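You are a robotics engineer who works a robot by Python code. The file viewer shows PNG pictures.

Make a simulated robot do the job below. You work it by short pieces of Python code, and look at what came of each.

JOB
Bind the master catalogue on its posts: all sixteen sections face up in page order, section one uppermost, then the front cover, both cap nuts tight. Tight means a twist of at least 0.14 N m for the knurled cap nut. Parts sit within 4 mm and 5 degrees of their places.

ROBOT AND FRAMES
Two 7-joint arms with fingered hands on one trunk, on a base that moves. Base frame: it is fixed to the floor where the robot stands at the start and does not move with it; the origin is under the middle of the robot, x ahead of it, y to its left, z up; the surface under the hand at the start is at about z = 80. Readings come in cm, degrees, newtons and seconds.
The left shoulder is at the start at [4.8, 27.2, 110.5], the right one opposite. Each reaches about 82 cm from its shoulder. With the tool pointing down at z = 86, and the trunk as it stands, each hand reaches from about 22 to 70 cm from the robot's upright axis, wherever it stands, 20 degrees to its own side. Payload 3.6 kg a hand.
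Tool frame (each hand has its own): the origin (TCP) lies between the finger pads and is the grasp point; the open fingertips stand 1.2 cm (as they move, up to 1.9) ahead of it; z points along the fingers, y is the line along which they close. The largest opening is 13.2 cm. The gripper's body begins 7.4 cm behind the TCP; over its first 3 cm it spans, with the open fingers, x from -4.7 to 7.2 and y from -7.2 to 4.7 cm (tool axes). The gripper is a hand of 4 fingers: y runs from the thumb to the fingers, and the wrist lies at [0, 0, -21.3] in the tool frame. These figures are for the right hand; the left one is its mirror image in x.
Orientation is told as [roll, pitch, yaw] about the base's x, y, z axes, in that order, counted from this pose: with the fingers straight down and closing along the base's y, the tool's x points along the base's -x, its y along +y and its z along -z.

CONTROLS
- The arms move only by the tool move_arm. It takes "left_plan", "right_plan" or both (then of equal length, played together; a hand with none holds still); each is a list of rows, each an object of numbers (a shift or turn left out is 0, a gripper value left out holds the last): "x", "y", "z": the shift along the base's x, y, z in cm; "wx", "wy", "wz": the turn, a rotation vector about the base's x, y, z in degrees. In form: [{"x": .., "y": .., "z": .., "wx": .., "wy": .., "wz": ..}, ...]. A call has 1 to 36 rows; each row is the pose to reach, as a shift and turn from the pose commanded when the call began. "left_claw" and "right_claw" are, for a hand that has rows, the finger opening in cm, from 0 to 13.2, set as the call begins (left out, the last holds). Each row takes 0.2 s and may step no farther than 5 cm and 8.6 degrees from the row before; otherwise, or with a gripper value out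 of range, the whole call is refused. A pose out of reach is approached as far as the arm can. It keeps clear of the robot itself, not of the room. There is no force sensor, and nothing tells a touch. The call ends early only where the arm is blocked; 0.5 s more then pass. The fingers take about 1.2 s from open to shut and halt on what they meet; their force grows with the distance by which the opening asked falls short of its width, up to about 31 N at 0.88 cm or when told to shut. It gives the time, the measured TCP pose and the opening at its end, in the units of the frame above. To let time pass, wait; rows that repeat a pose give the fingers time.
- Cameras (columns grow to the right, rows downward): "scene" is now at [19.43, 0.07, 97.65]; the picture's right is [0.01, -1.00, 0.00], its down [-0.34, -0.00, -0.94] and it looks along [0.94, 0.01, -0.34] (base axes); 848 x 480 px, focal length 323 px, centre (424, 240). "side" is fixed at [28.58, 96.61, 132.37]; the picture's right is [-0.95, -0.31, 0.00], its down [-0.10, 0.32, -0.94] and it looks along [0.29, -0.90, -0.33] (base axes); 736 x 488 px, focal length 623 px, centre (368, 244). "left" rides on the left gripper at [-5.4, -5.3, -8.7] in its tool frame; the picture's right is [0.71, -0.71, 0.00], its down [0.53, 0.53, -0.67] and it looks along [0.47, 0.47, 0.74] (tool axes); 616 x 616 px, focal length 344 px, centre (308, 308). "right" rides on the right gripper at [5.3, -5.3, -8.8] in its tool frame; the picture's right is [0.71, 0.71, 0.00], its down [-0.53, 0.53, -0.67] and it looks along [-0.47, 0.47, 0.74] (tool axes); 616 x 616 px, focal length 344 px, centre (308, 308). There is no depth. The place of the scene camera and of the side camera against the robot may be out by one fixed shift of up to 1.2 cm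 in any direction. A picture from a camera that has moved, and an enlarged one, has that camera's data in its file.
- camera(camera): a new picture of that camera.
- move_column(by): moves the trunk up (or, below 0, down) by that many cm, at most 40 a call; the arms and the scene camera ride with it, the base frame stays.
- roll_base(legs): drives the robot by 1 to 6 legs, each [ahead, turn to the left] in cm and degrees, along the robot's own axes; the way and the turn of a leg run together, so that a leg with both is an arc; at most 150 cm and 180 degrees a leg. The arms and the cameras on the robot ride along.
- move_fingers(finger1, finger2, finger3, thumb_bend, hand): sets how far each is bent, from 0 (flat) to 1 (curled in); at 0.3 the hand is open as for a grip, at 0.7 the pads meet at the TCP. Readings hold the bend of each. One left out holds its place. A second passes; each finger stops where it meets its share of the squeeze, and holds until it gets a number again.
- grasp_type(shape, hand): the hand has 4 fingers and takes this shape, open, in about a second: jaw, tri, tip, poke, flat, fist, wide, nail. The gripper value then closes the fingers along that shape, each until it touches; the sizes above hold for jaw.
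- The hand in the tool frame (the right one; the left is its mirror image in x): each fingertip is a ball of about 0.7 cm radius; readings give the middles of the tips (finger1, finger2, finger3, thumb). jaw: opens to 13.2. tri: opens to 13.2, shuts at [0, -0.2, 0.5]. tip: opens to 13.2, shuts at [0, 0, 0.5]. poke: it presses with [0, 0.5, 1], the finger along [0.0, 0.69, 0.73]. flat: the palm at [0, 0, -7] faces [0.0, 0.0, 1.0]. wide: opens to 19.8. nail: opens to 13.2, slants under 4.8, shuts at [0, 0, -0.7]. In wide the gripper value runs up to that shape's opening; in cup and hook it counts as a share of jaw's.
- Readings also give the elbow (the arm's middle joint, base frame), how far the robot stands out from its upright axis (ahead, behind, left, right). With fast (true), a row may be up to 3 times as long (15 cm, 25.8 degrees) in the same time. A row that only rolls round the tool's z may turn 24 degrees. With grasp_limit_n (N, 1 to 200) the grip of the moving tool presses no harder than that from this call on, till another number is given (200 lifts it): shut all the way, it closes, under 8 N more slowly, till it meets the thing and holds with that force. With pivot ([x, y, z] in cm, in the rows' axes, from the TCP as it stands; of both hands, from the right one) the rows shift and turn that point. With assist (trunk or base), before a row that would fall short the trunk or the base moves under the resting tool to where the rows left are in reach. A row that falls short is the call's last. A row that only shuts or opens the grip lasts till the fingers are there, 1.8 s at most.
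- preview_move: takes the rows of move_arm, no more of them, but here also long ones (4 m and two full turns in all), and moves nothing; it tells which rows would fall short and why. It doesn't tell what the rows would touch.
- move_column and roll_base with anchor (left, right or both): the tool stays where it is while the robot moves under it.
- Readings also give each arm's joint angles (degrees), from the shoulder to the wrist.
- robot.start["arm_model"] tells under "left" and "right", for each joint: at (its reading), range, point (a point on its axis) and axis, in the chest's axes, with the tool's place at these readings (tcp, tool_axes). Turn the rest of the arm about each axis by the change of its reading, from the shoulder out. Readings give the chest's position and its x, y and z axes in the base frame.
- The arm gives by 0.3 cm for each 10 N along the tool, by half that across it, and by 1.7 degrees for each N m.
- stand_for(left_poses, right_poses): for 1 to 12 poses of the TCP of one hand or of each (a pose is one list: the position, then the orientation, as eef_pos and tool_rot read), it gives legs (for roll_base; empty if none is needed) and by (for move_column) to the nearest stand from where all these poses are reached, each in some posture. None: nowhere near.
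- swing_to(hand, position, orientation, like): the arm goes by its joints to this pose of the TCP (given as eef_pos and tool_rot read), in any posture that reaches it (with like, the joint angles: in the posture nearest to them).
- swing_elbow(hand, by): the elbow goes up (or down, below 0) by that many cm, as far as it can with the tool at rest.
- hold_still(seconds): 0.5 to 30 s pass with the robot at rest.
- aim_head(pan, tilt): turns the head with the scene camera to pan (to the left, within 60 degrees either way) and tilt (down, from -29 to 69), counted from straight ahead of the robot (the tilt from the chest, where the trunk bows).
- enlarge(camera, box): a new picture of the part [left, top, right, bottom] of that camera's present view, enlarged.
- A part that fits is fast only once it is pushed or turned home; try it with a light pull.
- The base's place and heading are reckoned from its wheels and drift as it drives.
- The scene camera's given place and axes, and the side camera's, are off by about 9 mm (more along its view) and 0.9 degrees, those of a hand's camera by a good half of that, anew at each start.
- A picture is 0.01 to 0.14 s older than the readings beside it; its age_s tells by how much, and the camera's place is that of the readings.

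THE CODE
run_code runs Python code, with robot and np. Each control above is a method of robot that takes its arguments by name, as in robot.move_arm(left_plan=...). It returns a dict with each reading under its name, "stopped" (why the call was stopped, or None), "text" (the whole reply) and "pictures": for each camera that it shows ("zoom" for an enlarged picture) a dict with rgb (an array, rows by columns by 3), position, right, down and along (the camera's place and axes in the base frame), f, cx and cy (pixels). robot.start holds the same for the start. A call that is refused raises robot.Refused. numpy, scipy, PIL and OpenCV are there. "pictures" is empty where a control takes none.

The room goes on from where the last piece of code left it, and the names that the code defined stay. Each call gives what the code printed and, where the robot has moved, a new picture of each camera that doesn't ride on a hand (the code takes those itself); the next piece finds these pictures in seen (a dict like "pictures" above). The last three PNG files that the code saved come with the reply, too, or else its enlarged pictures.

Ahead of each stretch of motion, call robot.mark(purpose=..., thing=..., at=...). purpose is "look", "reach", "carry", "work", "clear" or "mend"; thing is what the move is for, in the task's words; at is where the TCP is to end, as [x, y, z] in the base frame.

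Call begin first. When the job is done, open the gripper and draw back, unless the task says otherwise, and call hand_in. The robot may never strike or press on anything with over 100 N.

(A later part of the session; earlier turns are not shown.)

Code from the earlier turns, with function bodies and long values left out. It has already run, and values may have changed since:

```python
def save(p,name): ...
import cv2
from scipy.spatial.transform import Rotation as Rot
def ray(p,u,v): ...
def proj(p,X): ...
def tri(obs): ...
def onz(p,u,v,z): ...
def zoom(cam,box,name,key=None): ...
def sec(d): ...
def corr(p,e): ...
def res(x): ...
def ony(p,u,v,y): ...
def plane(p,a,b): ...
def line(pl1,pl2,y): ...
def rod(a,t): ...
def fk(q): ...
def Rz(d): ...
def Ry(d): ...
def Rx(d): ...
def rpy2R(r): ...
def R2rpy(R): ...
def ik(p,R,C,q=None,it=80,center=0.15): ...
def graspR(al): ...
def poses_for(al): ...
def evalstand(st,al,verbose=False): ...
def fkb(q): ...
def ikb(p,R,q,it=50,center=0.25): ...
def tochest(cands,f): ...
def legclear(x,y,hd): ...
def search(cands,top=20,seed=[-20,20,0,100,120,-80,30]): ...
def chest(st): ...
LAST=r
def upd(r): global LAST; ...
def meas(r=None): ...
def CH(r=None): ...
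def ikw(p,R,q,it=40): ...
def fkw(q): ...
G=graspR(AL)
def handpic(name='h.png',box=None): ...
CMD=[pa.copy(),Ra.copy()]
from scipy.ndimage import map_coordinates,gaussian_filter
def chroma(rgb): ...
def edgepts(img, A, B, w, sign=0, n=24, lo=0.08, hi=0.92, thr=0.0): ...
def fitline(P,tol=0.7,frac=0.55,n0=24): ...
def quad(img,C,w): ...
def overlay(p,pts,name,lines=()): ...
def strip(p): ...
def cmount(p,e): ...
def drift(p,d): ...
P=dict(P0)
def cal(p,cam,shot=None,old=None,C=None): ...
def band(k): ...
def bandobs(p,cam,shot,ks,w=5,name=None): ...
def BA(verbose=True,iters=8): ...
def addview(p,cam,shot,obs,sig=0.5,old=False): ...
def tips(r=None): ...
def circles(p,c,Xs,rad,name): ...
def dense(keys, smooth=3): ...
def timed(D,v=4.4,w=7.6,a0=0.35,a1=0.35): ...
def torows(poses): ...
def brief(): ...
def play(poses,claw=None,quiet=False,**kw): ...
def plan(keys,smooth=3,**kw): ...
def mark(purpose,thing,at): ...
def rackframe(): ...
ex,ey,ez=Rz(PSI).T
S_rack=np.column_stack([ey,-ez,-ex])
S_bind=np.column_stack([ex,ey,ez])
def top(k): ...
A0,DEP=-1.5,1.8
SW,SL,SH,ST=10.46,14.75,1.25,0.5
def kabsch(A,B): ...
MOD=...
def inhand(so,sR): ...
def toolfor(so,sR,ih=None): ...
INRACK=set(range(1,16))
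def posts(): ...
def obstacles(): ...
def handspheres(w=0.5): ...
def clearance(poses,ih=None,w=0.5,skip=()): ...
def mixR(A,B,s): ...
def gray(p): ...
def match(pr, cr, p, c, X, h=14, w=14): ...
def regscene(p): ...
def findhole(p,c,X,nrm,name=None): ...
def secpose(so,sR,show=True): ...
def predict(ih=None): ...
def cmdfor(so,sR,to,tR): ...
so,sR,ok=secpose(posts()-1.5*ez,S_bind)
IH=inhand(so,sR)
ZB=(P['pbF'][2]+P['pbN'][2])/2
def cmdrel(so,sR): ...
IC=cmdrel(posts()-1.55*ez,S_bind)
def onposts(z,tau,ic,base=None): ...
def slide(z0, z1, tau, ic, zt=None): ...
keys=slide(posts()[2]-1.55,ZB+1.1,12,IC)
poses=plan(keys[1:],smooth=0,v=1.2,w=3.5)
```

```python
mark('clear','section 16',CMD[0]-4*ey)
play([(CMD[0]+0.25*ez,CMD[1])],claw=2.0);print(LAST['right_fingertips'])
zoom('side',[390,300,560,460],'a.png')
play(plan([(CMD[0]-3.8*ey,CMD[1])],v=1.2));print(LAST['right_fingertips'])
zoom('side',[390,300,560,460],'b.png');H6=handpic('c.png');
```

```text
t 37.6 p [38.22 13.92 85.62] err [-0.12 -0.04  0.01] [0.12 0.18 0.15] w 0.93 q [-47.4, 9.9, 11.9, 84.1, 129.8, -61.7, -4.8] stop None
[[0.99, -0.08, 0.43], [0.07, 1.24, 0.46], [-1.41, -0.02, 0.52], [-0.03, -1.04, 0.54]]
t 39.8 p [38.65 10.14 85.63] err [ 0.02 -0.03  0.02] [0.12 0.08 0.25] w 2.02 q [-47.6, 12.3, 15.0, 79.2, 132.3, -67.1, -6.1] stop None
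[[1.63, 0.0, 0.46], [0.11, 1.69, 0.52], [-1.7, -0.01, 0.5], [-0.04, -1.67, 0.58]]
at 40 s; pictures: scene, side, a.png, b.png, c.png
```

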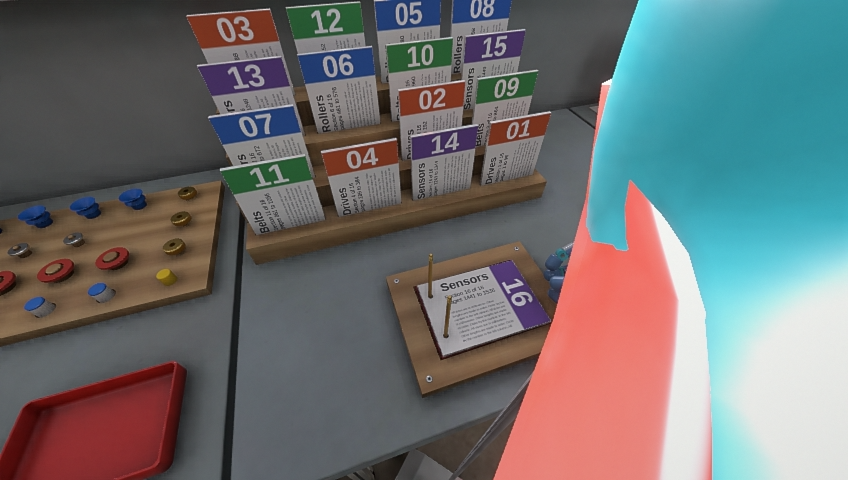

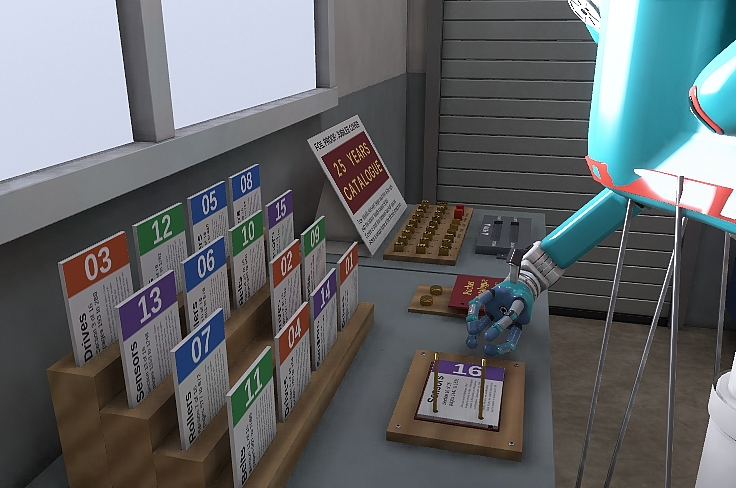

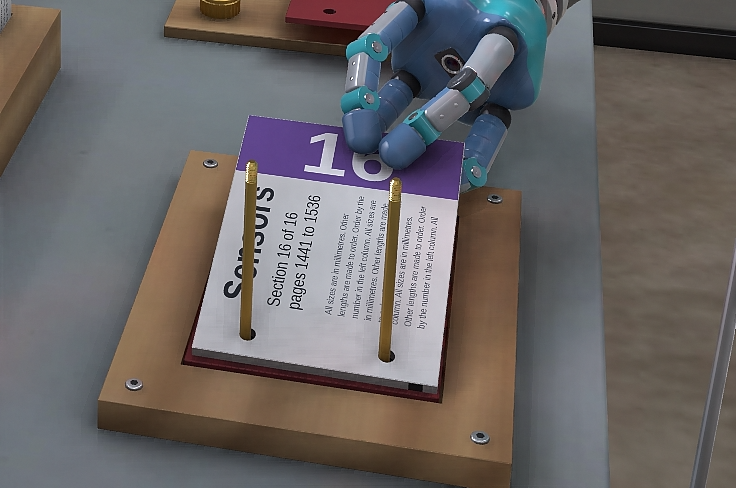

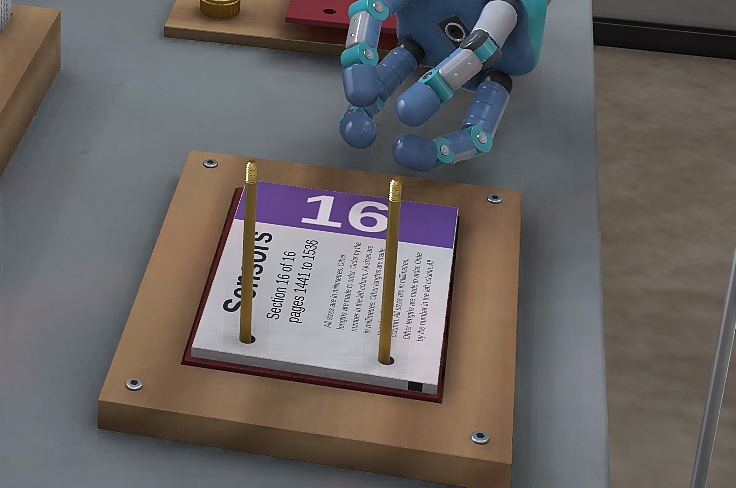

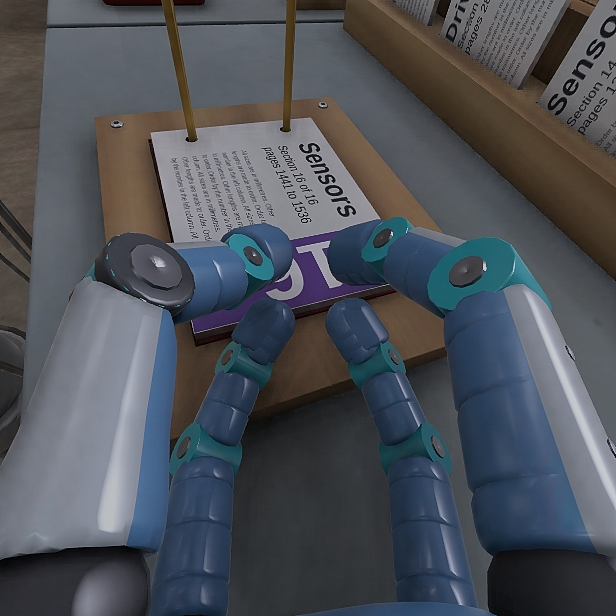

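```python
NST=1
def timed(D,v=4.4,w=7.6,a0=0.35,a1=0.35,s0=None,s1=None):
    dl=np.array([np.linalg.norm(b[0]-a[0]) for a,b in zip(D,D[1:])]);L=np.cumsum(dl);sc=np.ones(len(dl))
    if s0: sc=np.minimum(sc,s0[0]+L/s0[1])
    if s1: sc=np.minimum(sc,s1[0]+(L[-1]-L)/s1[1])
    ds=np.array([max(np.linalg.norm(b[0]-a[0])/v,np.degrees((b[1]*a[1].inv()).magnitude())/w,1e-6) for a,b in zip(D,D[1:])])/sc;S=np.r_[0,np.cumsum(ds)]
    n=1
    while True:
        i=np.arange(n);sp=np.minimum(1,np.minimum(a0*(i+1),a1*(n-i)))
        if sp.sum()>=S[-1]:break
        n+=1
    out=[]
    for s in np.cumsum(sp)/sp.sum()*S[-1]:
        j=min(max(np.searchsorted(S,s)-1,0),len(D)-2);f=np.clip((s-S[j])/ds[j],0,1);a,b=D[j],D[j+1]
        out.append((a[0]+(b[0]-a[0])*f,(Rot.from_rotvec((b[1]*a[1].inv()).as_rotvec()*f)*a[1]).as_matrix()))
    return out
def fine(keys,step=4): return [(p,R.as_matrix()) for p,R in dense(keys)[::step]]
Rg=S_rack@G;WOPEN=3.6
def grasppose(k): return top(k)+A0*ey-DEP*ez,Rg
def reachkeys(k,start):
    pg,_=grasppose(k);p0,R0_=start
    for up in (4.5,6,8,10):
        a=p0+5*ez+0.5*ex;b=pg+(up+1.5)*ez-4*ex
        keys=[(a,mixR(R0_,Rg,0.06)),((a+b)/2+up*0.6*ez-2*ex,mixR(R0_,Rg,0.55)),(b,mixR(R0_,Rg,0.97)),(pg+up*ez,Rg),(pg+2.6*ez,Rg),(pg,Rg)]
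        fs=fine([start]+keys);c=clearance(fs,None,w=WOPEN,skip=('s%d'%k,))
        far=[x for x,f in zip(c,fs) if np.linalg.norm((f[0]-pg)[:2])>0.4 and np.linalg.norm(f[0]-p0)>3]
        c2=[x for x,f in zip(clearance(fs,None,w=WOPEN),fs) if np.linalg.norm((f[0]-pg)[:2])>0.4 and np.linalg.norm(f[0]-p0)>3]
        if min(c2)[0]>=1.0: break
    return keys,min(c2),min(c)
HOV=1.5
def carrykeys(k,ih):
    pg,_=grasppose(k);ph,Rh=toolfor(posts()+HOV*ez,S_bind,ih)
    for lift,mz in ((6,3),(7,5),(9,5),(11,4),(13,4),(14.5,4),(16,5),(17,7)):
        a=pg+lift*ez-1*ex;b=pg+(lift+1)*ez-9*ex-1.5*ey;e=ph+3*ez
        keys=[(pg+4.6*ez,Rg),(a,Rg),(b,mixR(Rg,Rh,0.16)),((b+e)/2+mz*ez,mixR(Rg,Rh,0.62)),(e,Rh),(ph,Rh)]
        fs=[f for f in fine([(pg,Rg)]+keys) if np.linalg.norm((f[0]-pg)[:2])>0.25 and np.linalg.norm(f[0]-ph)>1.2]
        c=clearance(fs,ih,skip=('s%d'%k,));c=[x for x in c if not(x[1]!='sec' and x[0]>0.9)]
        if min(c)[0]>=1.5: break
    return keys,min(c),lift
IH=(np.array([-1.55,-2.6,11.64]),IC[1])
save_=set(INRACK)
for k in range(15,0,-1):
    st=tuple(CMD);rk,c1,c2=reachkeys(k,st);ck,c3,lift=carrykeys(k,IH)
    n1=len(timed(dense([st]+rk),s0=(.5,10),s1=(.3,10)));n2=len(timed(dense([grasppose(k)]+ck),s0=(.4,10),s1=(.35,10)))
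    print(k,c1,c2,c3,lift,n1,n2);INRACK.discard(k)
INRACK=save_
def showtop(n,names=('a.png','b.png')):
    o=np.r_[posts()[:2],ZB+ST*(n-.5)];X=o+np.array(list(MOD.values())+[[-SW/2,SH-SL,.25]])@S_bind.T
    p=zoom('scene',[395,215,565,375],names[0]);overlay(p,proj(regscene(p),X),names[0])
    p=zoom('side',[395,320,535,445],names[1]);overlay(p,proj(cal(p,'d'),X),names[1])
showtop(1)
```

```text
15 (1.6, 'hand10', 's15') (0.1, 'hand11', 'board') (2.0, 'sec', 's10') 13 20 23
14 (1.6, 'hand10', 's14') (0.1, 'hand11', 'board') (1.6, 'sec', 'step') 7 20 22
13 (1.5, 'hand10', 's13') (0.1, 'hand11', 'board') (1.7, 'sec', 's6') 13 20 23
12 (1.6, 'hand10', 's12') (0.1, 'hand11', 'board') (1.7, 'sec', 's5') 13 20 23
11 (1.6, 'hand10', 's11') (0.1, 'hand11', 'board') (1.6, 'sec', 'step') 7 20 22
10 (1.6, 'hand10', 's10') (0.1, 'hand11', 'board') (2.0, 'sec', 's6') 13 20 23
9 (1.6, 'hand10', 's9') (0.1, 'hand11', 'board') (2.0, 'sec', 's1') 13 20 23
8 (1.5, 'hand10', 's8') (0.1, 'hand11', 'board') (1.6, 'sec', 'step') 7 20 22
7 (1.6, 'hand10', 's7') (0.1, 'hand11', 'board') (1.7, 'sec', 'step') 7 20 22
6 (1.6, 'hand10', 's6') (0.1, 'hand11', 'board') (1.9, 'sec', 's2') 9 20 22
5 (1.5, 'hand10', 's5') (0.1, 'hand11', 'board') (2.5, 'sec', 'ptN') 9 20 22
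4 (1.6, 'hand10', 's4') (0.1, 'hand11', 'board') (2.3, 'sec', 'ptF') 11 20 22
3 (1.6, 'hand10', 's3') (0.1, 'hand11', 'board') (1.6, 'sec', 'step') 7 20 22
2 (1.6, 'hand10', 's2') (0.1, 'hand11', 'board') (1.7, 'sec', 'step') 7 20 22
1 (1.6, 'hand10', 's1') (0.1, 'hand11', 'board') (1.6, 'sec', 'step') 7 20 22
at 40 s; pictures: a.png, b.png
```

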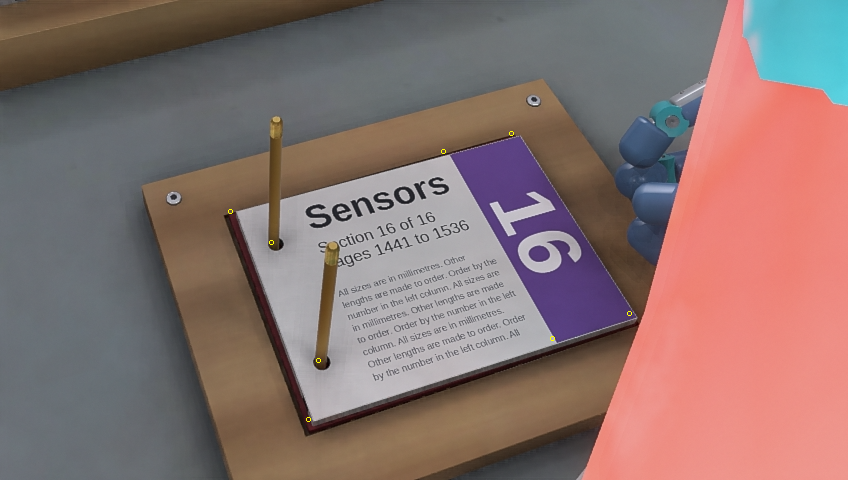

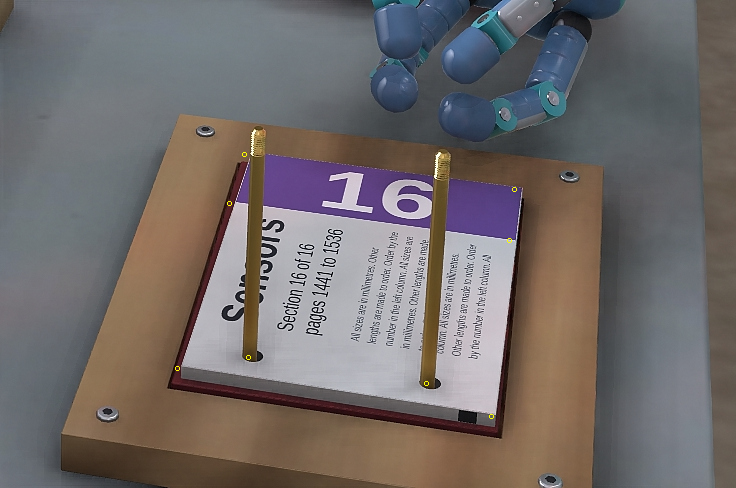

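```python
TAU=12
def ztargets(ic,th=ST):
    st=ZB+ST*NST
    for h in np.arange(th/2+0.42,3,0.05):
        if clearance([onposts(st+h,TAU,ic)],None,w=2.0)[0][0]>=0.2: break
    z1=st+h;return z1,max(posts()[2]-1.0,z1+2.6)
def tilt(z,z1,zt): return TAU*np.clip((zt-z)/(zt-z1),0,1)
def hovtarget(ih):
    z1,zt=ztargets(ih);z=posts()[2]+HOV;return np.r_[posts()[:2],z],S_bind@Rx(-tilt(z,z1,zt))
def fetch(k):
    global IH
    rk,c1,c2=reachkeys(k,tuple(CMD));assert c1[0]>=1.0,c1
    mark('reach','section %d'%k,rk[-1][0])
    play(plan(rk,s0=(.5,10),s1=(.3,10)),claw=WOPEN)
    e=meas()[0]-CMD[0];assert np.linalg.norm(e)<0.5,e
    play([tuple(CMD)],claw=0,quiet=True);w=LAST['right_gripper_width'];print('grip',w,LAST['right_fingertips']);assert 0.3<w<0.9
    ck,c3,lift=carrykeys(k,IH);assert c3[0]>=1.4,c3
    ph,Rh=toolfor(*hovtarget(IH));ck[-1]=(ph,Rh);ck[-2]=(ph+3*ez,Rh)
    mark('carry','section %d'%k,onposts(ztargets(IH)[0],TAU,IH)[0])
    INRACK.discard(k)
    play(plan(ck,s0=(.4,10),s1=(.35,10)));assert 0.3<LAST['right_gripper_width']<0.9
def measure():
    global IH,SO,SR,HA
    HA=handpic('c.png')
    SO,SR,ok=secpose(*predict());assert ok
    IH=inhand(SO,SR);print('in hand',IH[0],np.degrees(Rot.from_matrix(G@IH[1]).as_rotvec()))
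fetch(15);measure()
```

```text
t 44.3 p [ 73.05   5.81 102.48] err [-0.05  0.16 -0.02] [ 0.13 -0.1   0.08] w 3.46 q [-16.5, 76.9, 7.6, 77.1, 99.6, -72.3, -28.0] stop None
grip 0.85 [[1.0, 0.01, 0.61], [-0.07, 1.32, 0.56], [-1.33, 0.02, 0.53], [0.0, -1.11, 0.54]]
t 51.0 p [38.22 13.83 92.57] err [ 0.1   0.04 -0.01] [-0.2  -0.04  0.21] w 0.74 q [-50.6, 6.1, 17.6, 91.5, 132.2, -72.0, 3.2] stop None
holes 4 edges 2 res [-0.  -0.  -0.  -0.7  0.6  0.1 -0.2  0.3  0.2 -0.  -0.2  0.1] | off [-0.12 -0.23  1.54] rot [-0.05  0.31  0.26]
in hand [-1.54 -2.7  11.32] [2.69 0.3  1.6 ]
at 51 s; pictures: scene, side, c.png, a.png, b.png
```

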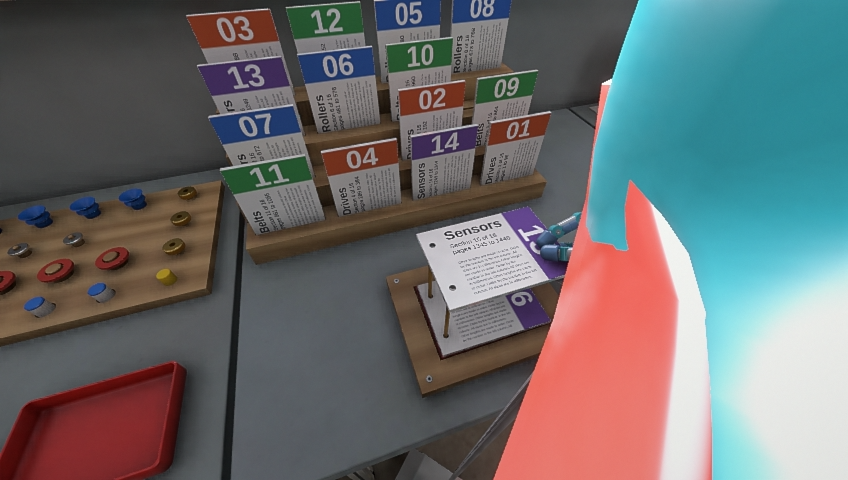

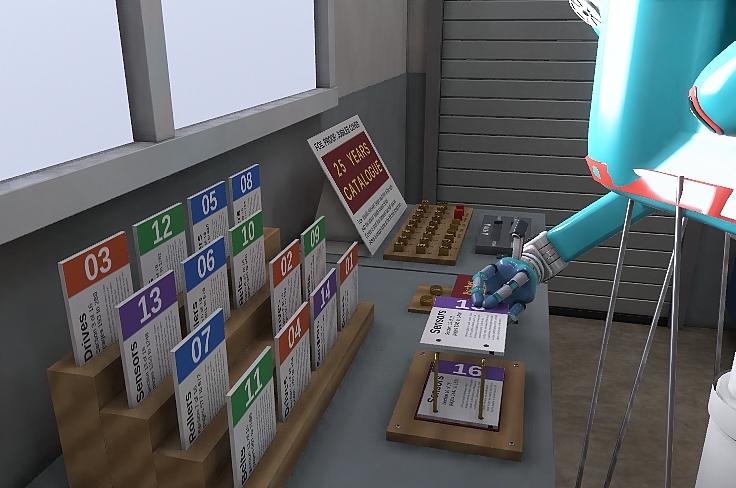

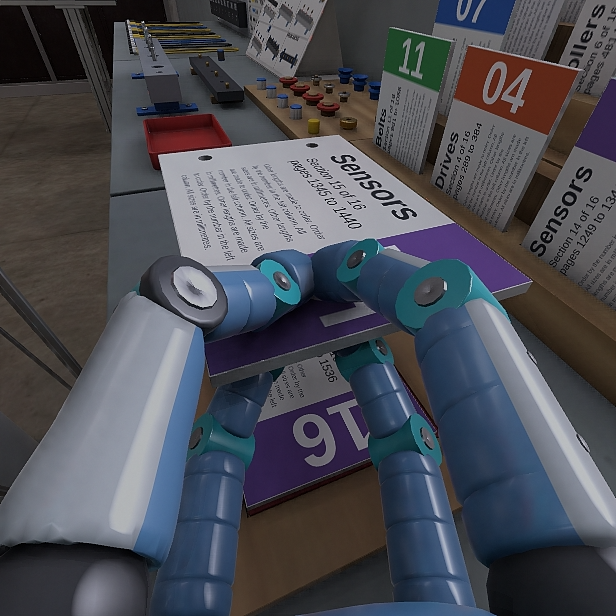

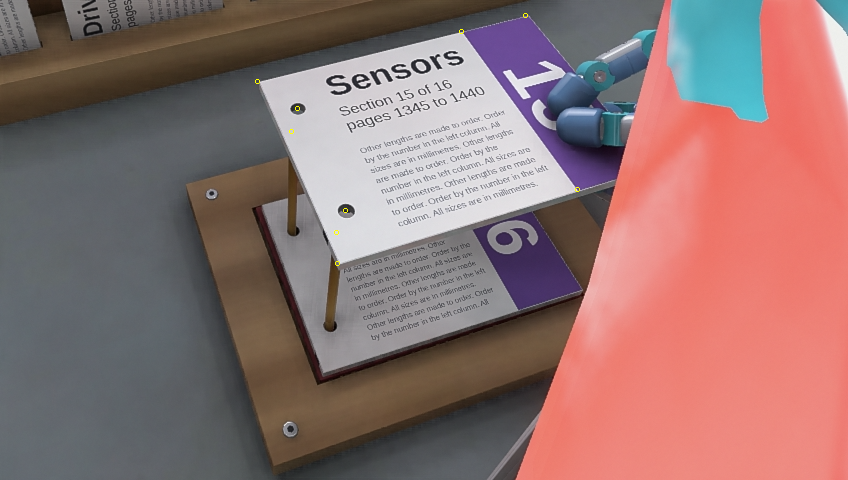

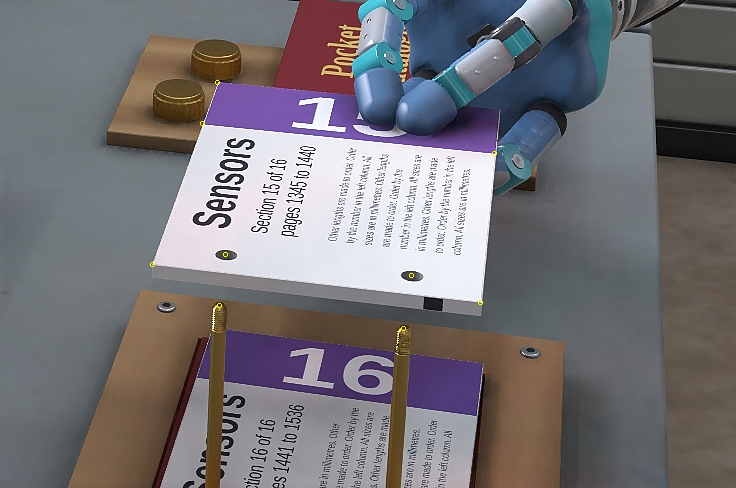

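```python
def shift(pa,pb):
    a,b=gray(pa),gray(pb);T=a[185:240,200:380];m=cv2.matchTemplate(b[155:270,170:410],T,cv2.TM_CCOEFF_NORMED);j,i=np.unravel_index(m.argmax(),m.shape);return i-30,j-30,round(float(m.max()),2)
def thread(th=ST):
    ic=cmdrel(SO,SR);z1,zt=ztargets(ic,th);zp=posts()[2]
    zs=[zp+1.0,zp+0.55,zp+0.0,zp-0.65];zs=[z for z in zs if z>z1+0.3]
    z=zs[-1];n=max(2,int(np.ceil((z-z1)/1.15))+1);u=np.r_[np.ones(n-2),0.7,0.35];zs+=list(z+(z1-z)*np.cumsum(u)/u.sum())
    play([onposts(z,tilt(z,z1,zt),ic) for z in zs])
    s=shift(HA,handpic('c.png'));print('z1',round(z1-ZB-ST*NST,2),'shift in hand',s)
    assert abs(s[0])<=7 and abs(s[1])<=7 and s[2]>0.5
def release(name):
    global NST
    mark('clear',name,CMD[0]-3.8*ey)
    p,R=CMD
    play([(p,R)]+[(p-d*ey,R) for d in (0.15,0.6,1.4,2.3,3.1,3.6,3.8)],claw=2.0);NST+=1
thread();zoom('side',[390,300,560,460],'x.png');release('section 15');showtop(NST)
```

```text
t 53.9 p [38.17 14.17 85.73] err [ 0.01 -0.07  0.12] [-0.04  0.14 -0.04] w 0.75 q [-47.0, 6.4, 15.5, 84.7, 125.2, -63.7, -2.9] stop None
z1 0.97 shift in hand (np.int64(0), np.int64(0), 0.93)
t 56.7 p [38.34 10.51 85.53] err [-0.1   0.06 -0.08] [0.03 0.04 0.03] w 2.04 q [-47.0, 9.0, 18.5, 79.9, 127.9, -68.9, -4.4] stop None
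at 57 s; pictures: scene, side, x.png, a.png, b.png
```

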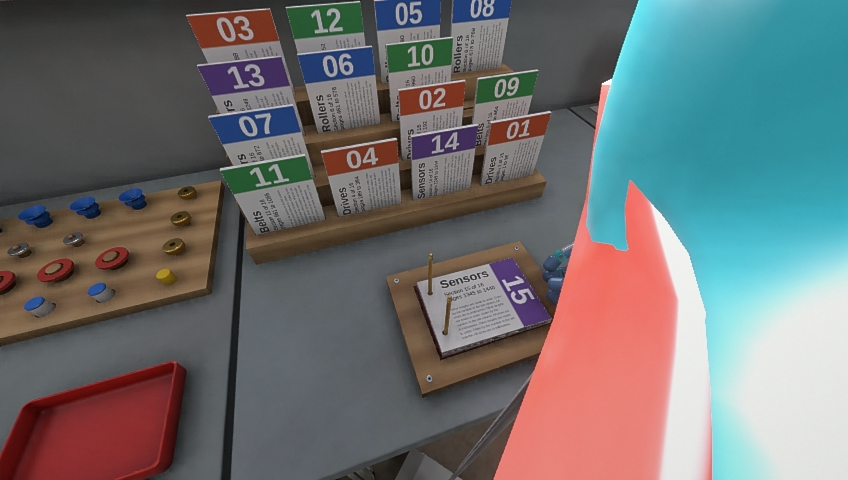

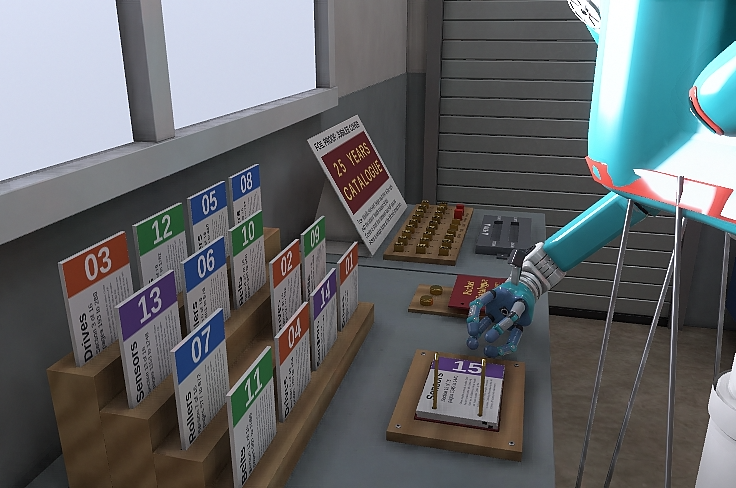

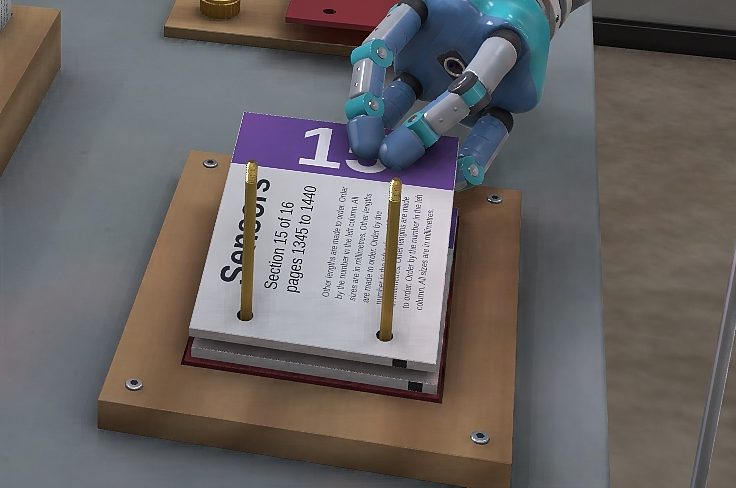

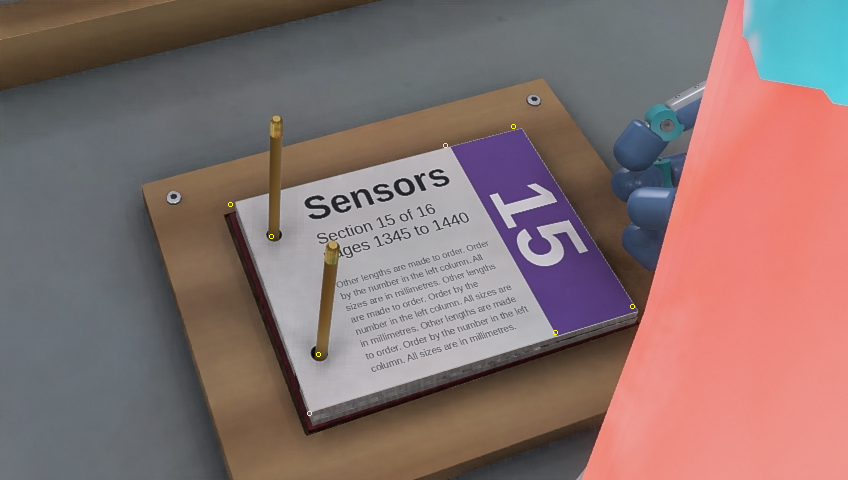

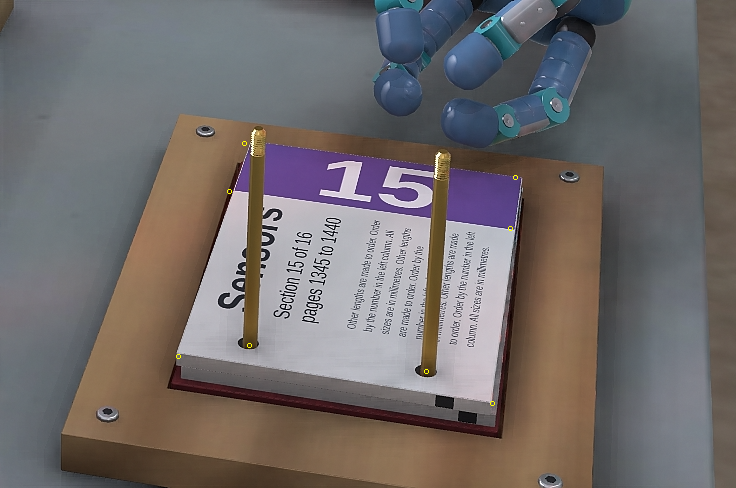

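```python
def cycle(k):
    print('--- section',k)
    fetch(k);measure()
    off=S_bind.T@(SO-posts());assert np.hypot(*off[:2])<0.6 and off[2]>0.8,off
    thread();release('section %d'%k);showtop(NST)
cycle(14)
```

```text
--- section 14
t 61.0 p [60.54 17.38 94.02] err [ 0.02 -0.01 -0.09] [-0.08 -0.05 -0.07] w 3.59 q [-18.4, 60.6, 0.4, 106.0, 72.2, -65.9, 0.9] stop None
grip 0.56 [[0.85, 0.02, 0.67], [0.03, 1.34, 0.64], [-1.36, -0.06, 0.54], [0.0, -1.05, 0.59]]
t 67.4 p [38.28 14.12 92.48] err [ 0.01  0.05 -0.03] [-0.02 -0.02  0.4 ] w 0.49 q [-50.6, 7.0, 16.5, 91.5, 133.3, -71.0, 2.3] stop None
holes 4 edges 2 res [-0.   0.1  0.  -0.3  0.4 -0.1 -0.3  0.1  0.3 -0.  -0.1 -0. ] | off [0.21 0.03 1.07] rot [-2.24 -0.53 -1.16]
in hand [-1.63 -2.24 11.42] [ 0.47 -0.2   0.04]
t 70.1 p [38.2  14.18 86.08] err [-0.09 -0.03 -0.01] [-0.03  0.12 -0.11] w 0.49 q [-46.2, 7.6, 15.6, 83.5, 126.4, -66.1, -2.0] stop None
z1 0.97 shift in hand (np.int64(0), np.int64(0), 0.82)
t 72.9 p [38.47 10.45 86.07] err [-0.1   0.03 -0.02] [ 0.03 -0.08  0.06] w 1.87 q [-46.6, 10.8, 17.4, 78.8, 130.2, -70.6, -4.0] stop None
at 73 s; pictures: scene, side, c.png, a.png, b.png
```

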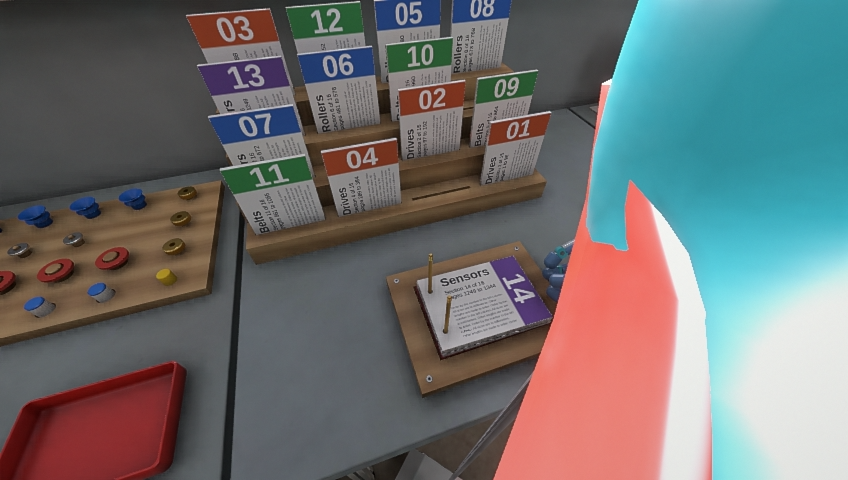

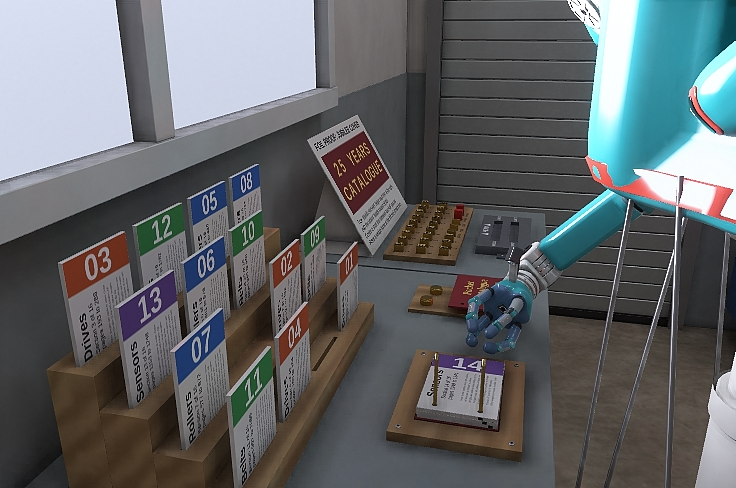

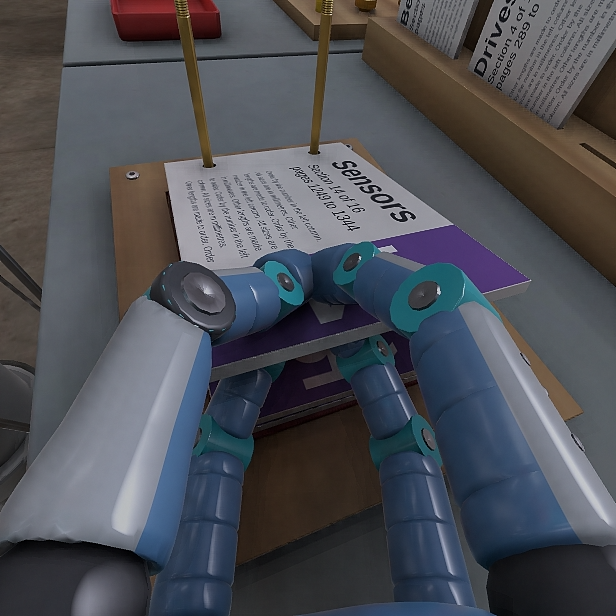

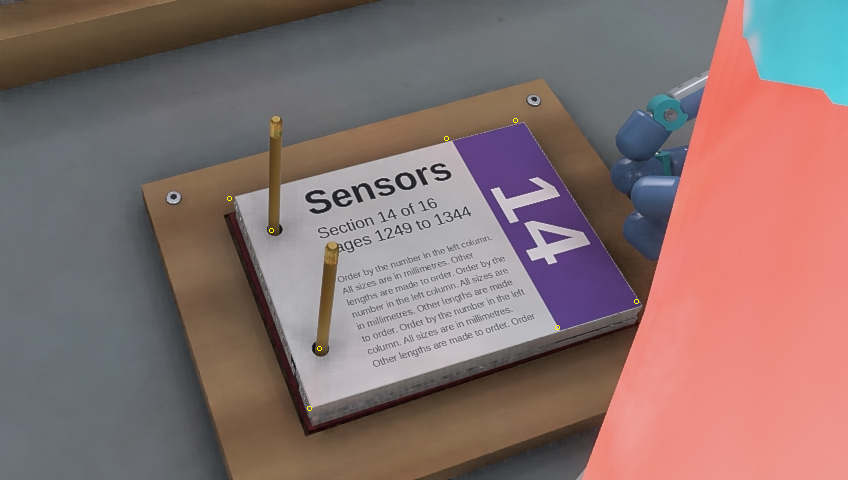

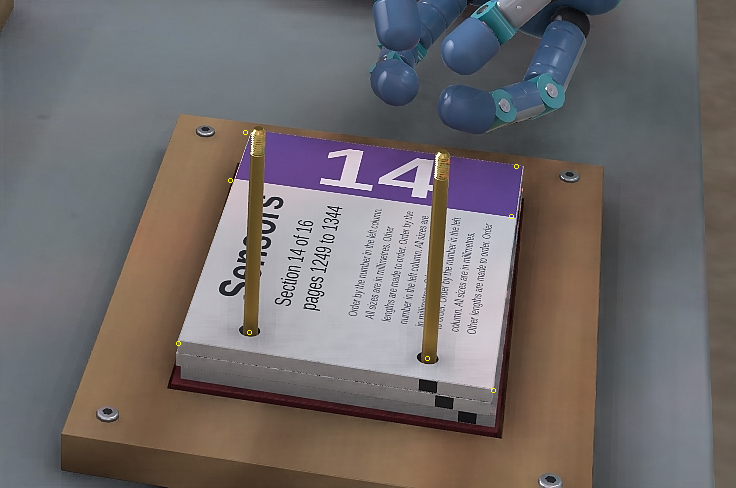

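```python
IHS=[(np.array([-1.55,-2.65,11.6]),IC[1]),IH]
HOV=1.7
_play=play
def play(poses,claw=None,quiet=False,**kw):
    if len(poses)>8:
        tx=robot.preview_move(right_plan=torows(poses))['text']
        if not tx.startswith('every row is in reach'): print(tx);raise RuntimeError('reach')
    return _play(poses,claw,quiet,**kw)
def cycle(k):
    global IH
    print('--- section',k)
    IH=(np.mean([i[0] for i in IHS],0),Rot.from_matrix([i[1] for i in IHS]).mean().as_matrix())
    fetch(k);measure();IHS.append(IH)
    off=S_bind.T@(SO-posts());assert np.hypot(*off[:2])<0.7 and off[2]>0.8,off
    thread();release('section %d'%k);showtop(NST)
cycle(13)
```

```text
--- section 13
t 77.4 p [ 70.25  43.4  102.36] err [ 0.01 -0.06 -0.15] [-0.11  0.22  0.18] w 3.42 q [38.9, 49.3, -28.7, 74.7, 69.9, -77.8, 12.6] stop None
grip 0.42 [[0.83, -0.02, 0.51], [0.01, 0.94, 0.51], [-0.85, -0.04, 0.58], [-0.01, -0.77, 0.45]]
t 84.0 p [38.22 14.   92.78] err [-0.02  0.05  0.07] [-0.1 -0.3  0.2] w 0.45 q [-49.0, 3.8, 21.0, 90.8, 129.3, -75.5, 5.6] stop None
holes 4 edges 2 res [ 0.   0.3  0.  -0.3  0.6 -0.  -0.5  0.   0.4  0.1 -0.3  0.1] | off [-0.08 -0.1   1.89] rot [0.58 0.15 0.75]
in hand [-1.47 -2.51 11.35] [2.21 0.31 1.35]
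t 86.7 p [38.   14.23 86.63] err [-0.14  0.    0.02] [-0.22 -0.19 -0.12] w 0.45 q [-47.1, 2.9, 20.0, 87.1, 120.2, -67.1, 0.8] stop None
z1 1.07 shift in hand (np.int64(0), np.int64(0), 0.99)
t 89.4 p [38.34 10.34 86.56] err [-0.09 -0.1  -0.05] [-0.02 -0.2   0.  ] w 1.98 q [-47.1, 5.8, 23.0, 82.4, 123.2, -71.8, -0.7] stop None
at 89 s; pictures: scene, side, c.png, a.png, b.png
```

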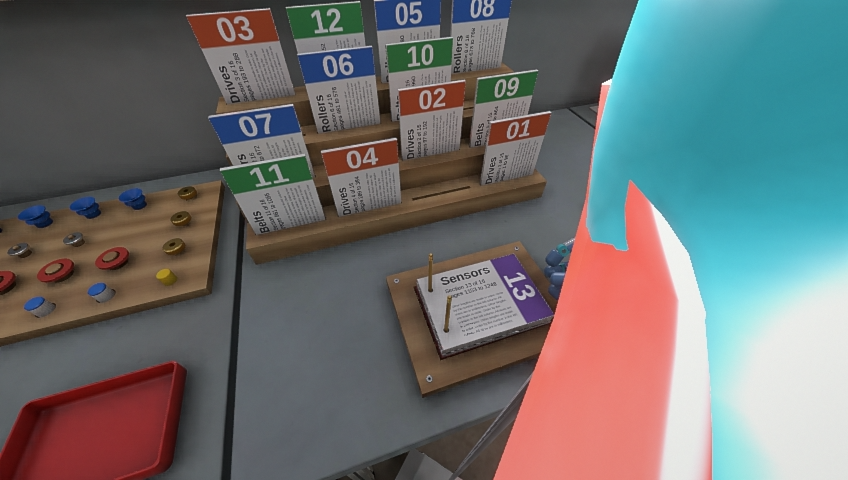

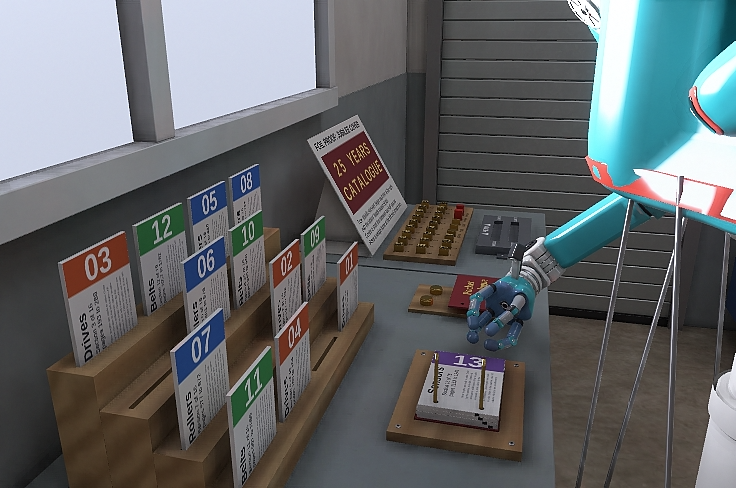

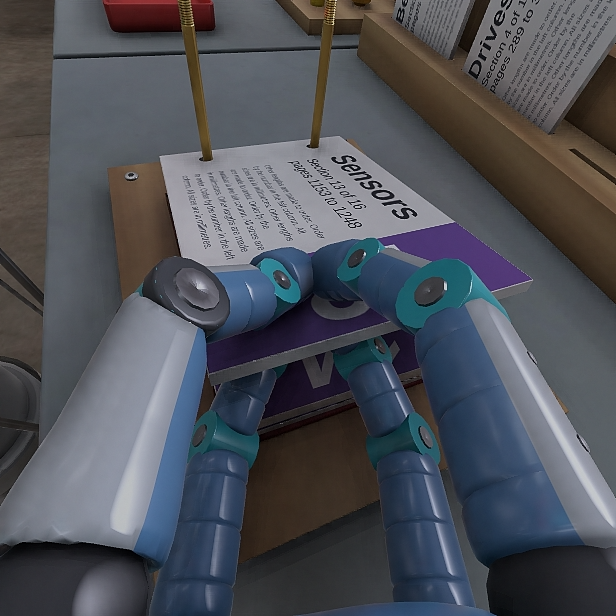

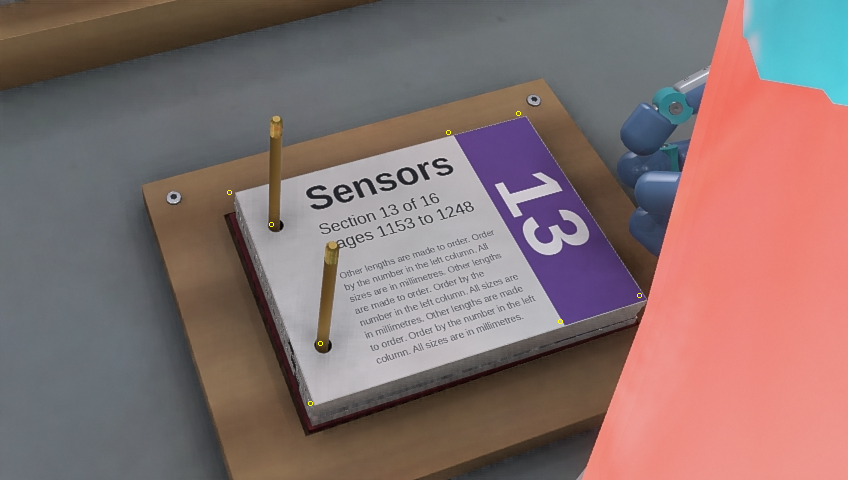

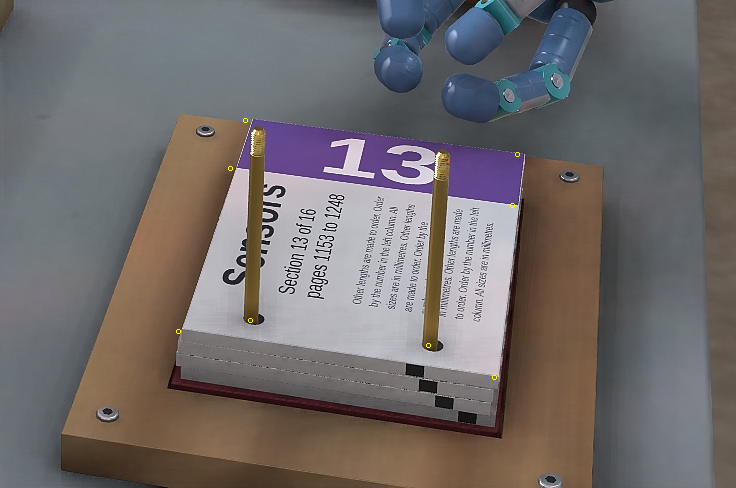

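```python
for k in (12,8,5,3):
    pg,_=grasppose(k);others=tuple(b[0] for b in obstacles() if b[0] not in('sill','wall'))
    print(k,min(clearance([(pg+h*ez,Rg) for h in np.arange(0,8,.5)],None,w=WOPEN,skip=others)))
cycle(12)
```

```text
12 (0.8, 'hand12', 'sill')
8 (0.9, 'hand12', 'sill')
5 (0.8, 'hand12', 'sill')
3 (0.8, 'hand12', 'sill')
--- section 12
t 93.9 p [ 77.03  31.35 106.62] err [ 0.06  0.05 -0.08] [0.24 0.2  0.  ] w 3.5 q [32.2, 60.5, -16.3, 70.7, 77.8, -84.0, -3.0] stop None
grip 0.47 [[0.85, 0.07, 0.4], [0.04, 1.24, 0.64], [-1.26, 0.02, 0.49], [-0.01, -0.79, 0.49]]
t 100.3 p [38.05 14.02 92.77] err [-0.16  0.02  0.06] [ 0.11  0.08 -0.09] w 0.33 q [-47.4, -1.2, 26.7, 91.3, 123.7, -79.5, 8.7] stop None
holes 4 edges 2 res [ 0.  -0.1  0.  -0.7  0.6  0.1 -0.2  0.3  0.4  0.1 -0.2  0. ] | off [-0.07 -0.02  1.78] rot [ 0.31  0.07 -0.12]
in hand [-1.5  -2.4  11.43] [1.94 0.02 0.94]
t 102.6 p [38.36 14.12 87.2 ] err [ 0.08 -0.1   0.07] [ 0.09 -0.09 -0.04] w 0.33 q [-45.5, -0.8, 25.7, 88.2, 114.4, -71.8, 4.4] stop None
z1 1.02 shift in hand (np.int64(0), np.int64(-1), 0.49)
Traceback (most recent call last):
  File "code41", line 5, in <module>
    cycle(12)
    ~~~~~^^^^
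  File "code40", line 16, in cycle
    thread();release('section %d'%k);showtop(NST)
    ~~~~~~^^
  File "code38", line 10, in thread
    assert abs(s[0])<=7 and abs(s[1])<=7 and s[2]>0.5
           ^^^^^^^^^^^^^^^^^^^^^^^^^^^^^^^^^^^^^^^^^^
AssertionError
at 103 s; pictures: scene, side, a.png, b.png, c.png
```

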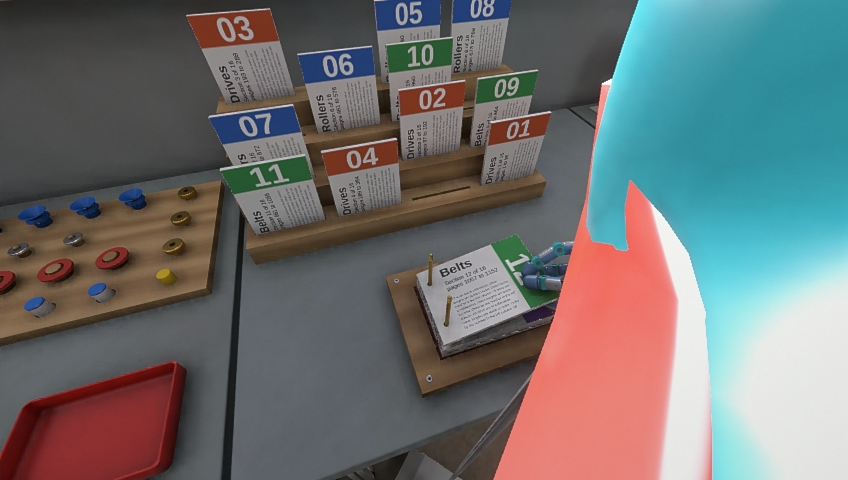

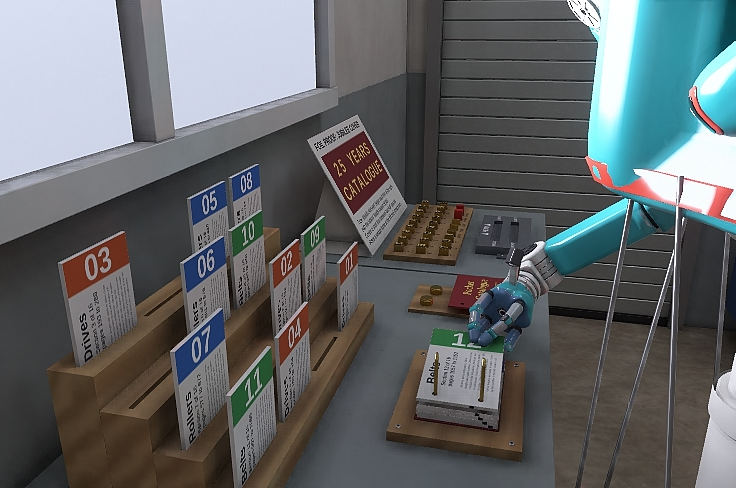

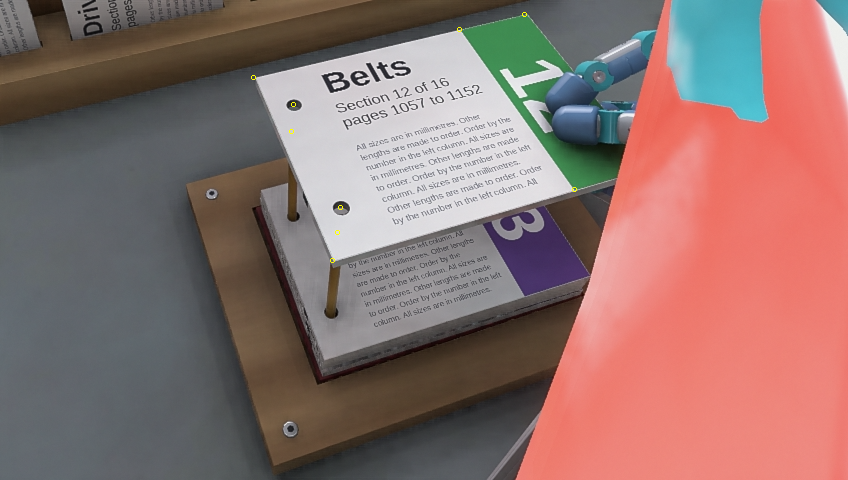

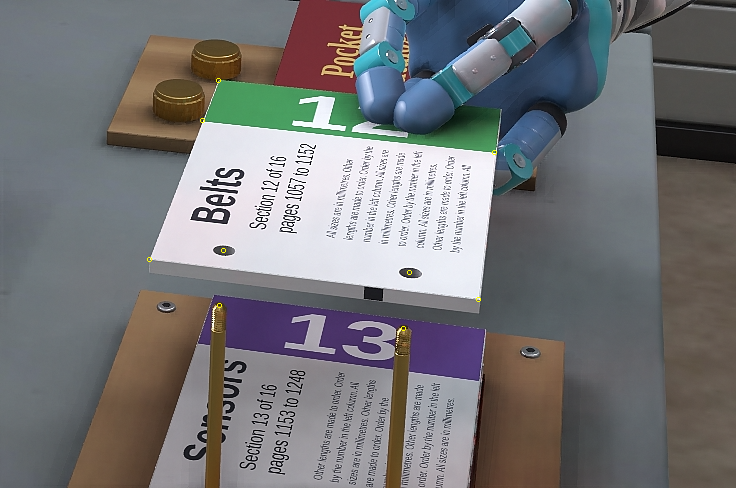

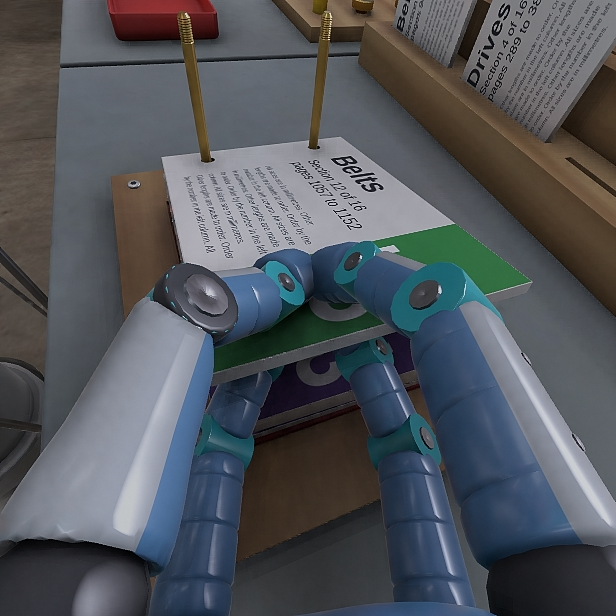

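```python
def shift(pa,pb):
    a,b=[gaussian_filter(gray(p),1.8) for p in(pa,pb)];T=a[185:240,200:380];m=cv2.matchTemplate(b[155:270,170:410],T,cv2.TM_CCOEFF_NORMED);j,i=np.unravel_index(m.argmax(),m.shape);return int(i-30),int(j-30),round(float(m.max()),2)
print(shift(HA,handpic('c.png')))
def fetch(k):
    rk,c1,c2=reachkeys(k,tuple(CMD));assert c1[0]>=1.0,c1
    mark('reach','section %d'%k,rk[-1][0])
    play(plan(rk,s0=(.5,10),s1=(.3,10)),claw=WOPEN)
    e=meas()[0]-CMD[0];assert np.linalg.norm(e)<0.5,e
    play([tuple(CMD)],claw=0,quiet=True);w=LAST['right_gripper_width'];print('grip',w,LAST['right_fingertips']);assert 0.2<w<1.1
    ck,c3,lift=carrykeys(k,IH);assert c3[0]>=1.4,c3
    ph,Rh=toolfor(*hovtarget(IH));ck[-1]=(ph,Rh);ck[-2]=(ph+3*ez,Rh)
    mark('carry','section %d'%k,onposts(ztargets(IH)[0],TAU,IH)[0])
    INRACK.discard(k)
    play(plan(ck,s0=(.4,10),s1=(.35,10)))
release('section 12');showtop(NST,('x.png','x.png'))
cycle(11)
```

```text
(0, -1, 0.96)
t 105.3 p [38.63 10.31 87.15] err [ 0.06 -0.12  0.02] [ 0.16 -0.1   0.04] w 2.14 q [-45.6, 2.4, 28.7, 83.4, 117.6, -76.1, 2.8] stop None
--- section 11
t 109.7 p [58.56 42.68 93.96] err [-0.06  0.1  -0.14] [0.12 0.04 0.  ] w 3.72 q [18.5, 34.7, -18.6, 94.1, 47.7, -81.2, 19.9] stop None
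grip 0.87 [[0.75, 0.0, 0.43], [0.01, 0.96, 0.39], [-1.02, -0.04, 0.34], [0.0, -0.74, 0.26]]
t 116.8 p [38.11 13.95 92.71] err [-0.08 -0.06 -0.01] [0.06 0.   0.03] w 0.86 q [-47.3, -0.8, 26.4, 91.0, 123.9, -79.3, 8.4] stop None
holes 4 edges 2 res [ 0.   0.2  0.  -0.7  0.5 -0.1 -0.2  0.3  0.4  0.2 -0.2 -0.1] | off [-0.78  0.01  2.03] rot [1.45 0.63 2.64]
in hand [-1.78 -3.14 11.25] [3.17 0.62 3.59]
Traceback (most recent call last):
  File "code42", line 17, in <module>
    cycle(11)
    ~~~~~^^^^
  File "code40", line 15, in cycle
    off=S_bind.T@(SO-posts());assert np.hypot(*off[:2])<0.7 and off[2]>0.8,off
                                     ^^^^^^^^^^^^^^^^^^^^^^^^^^^^^^^^^^^^^
AssertionError: [-0.78  0.01  2.03]
at 117 s; pictures: scene, side, c.png, a.png, b.png
```

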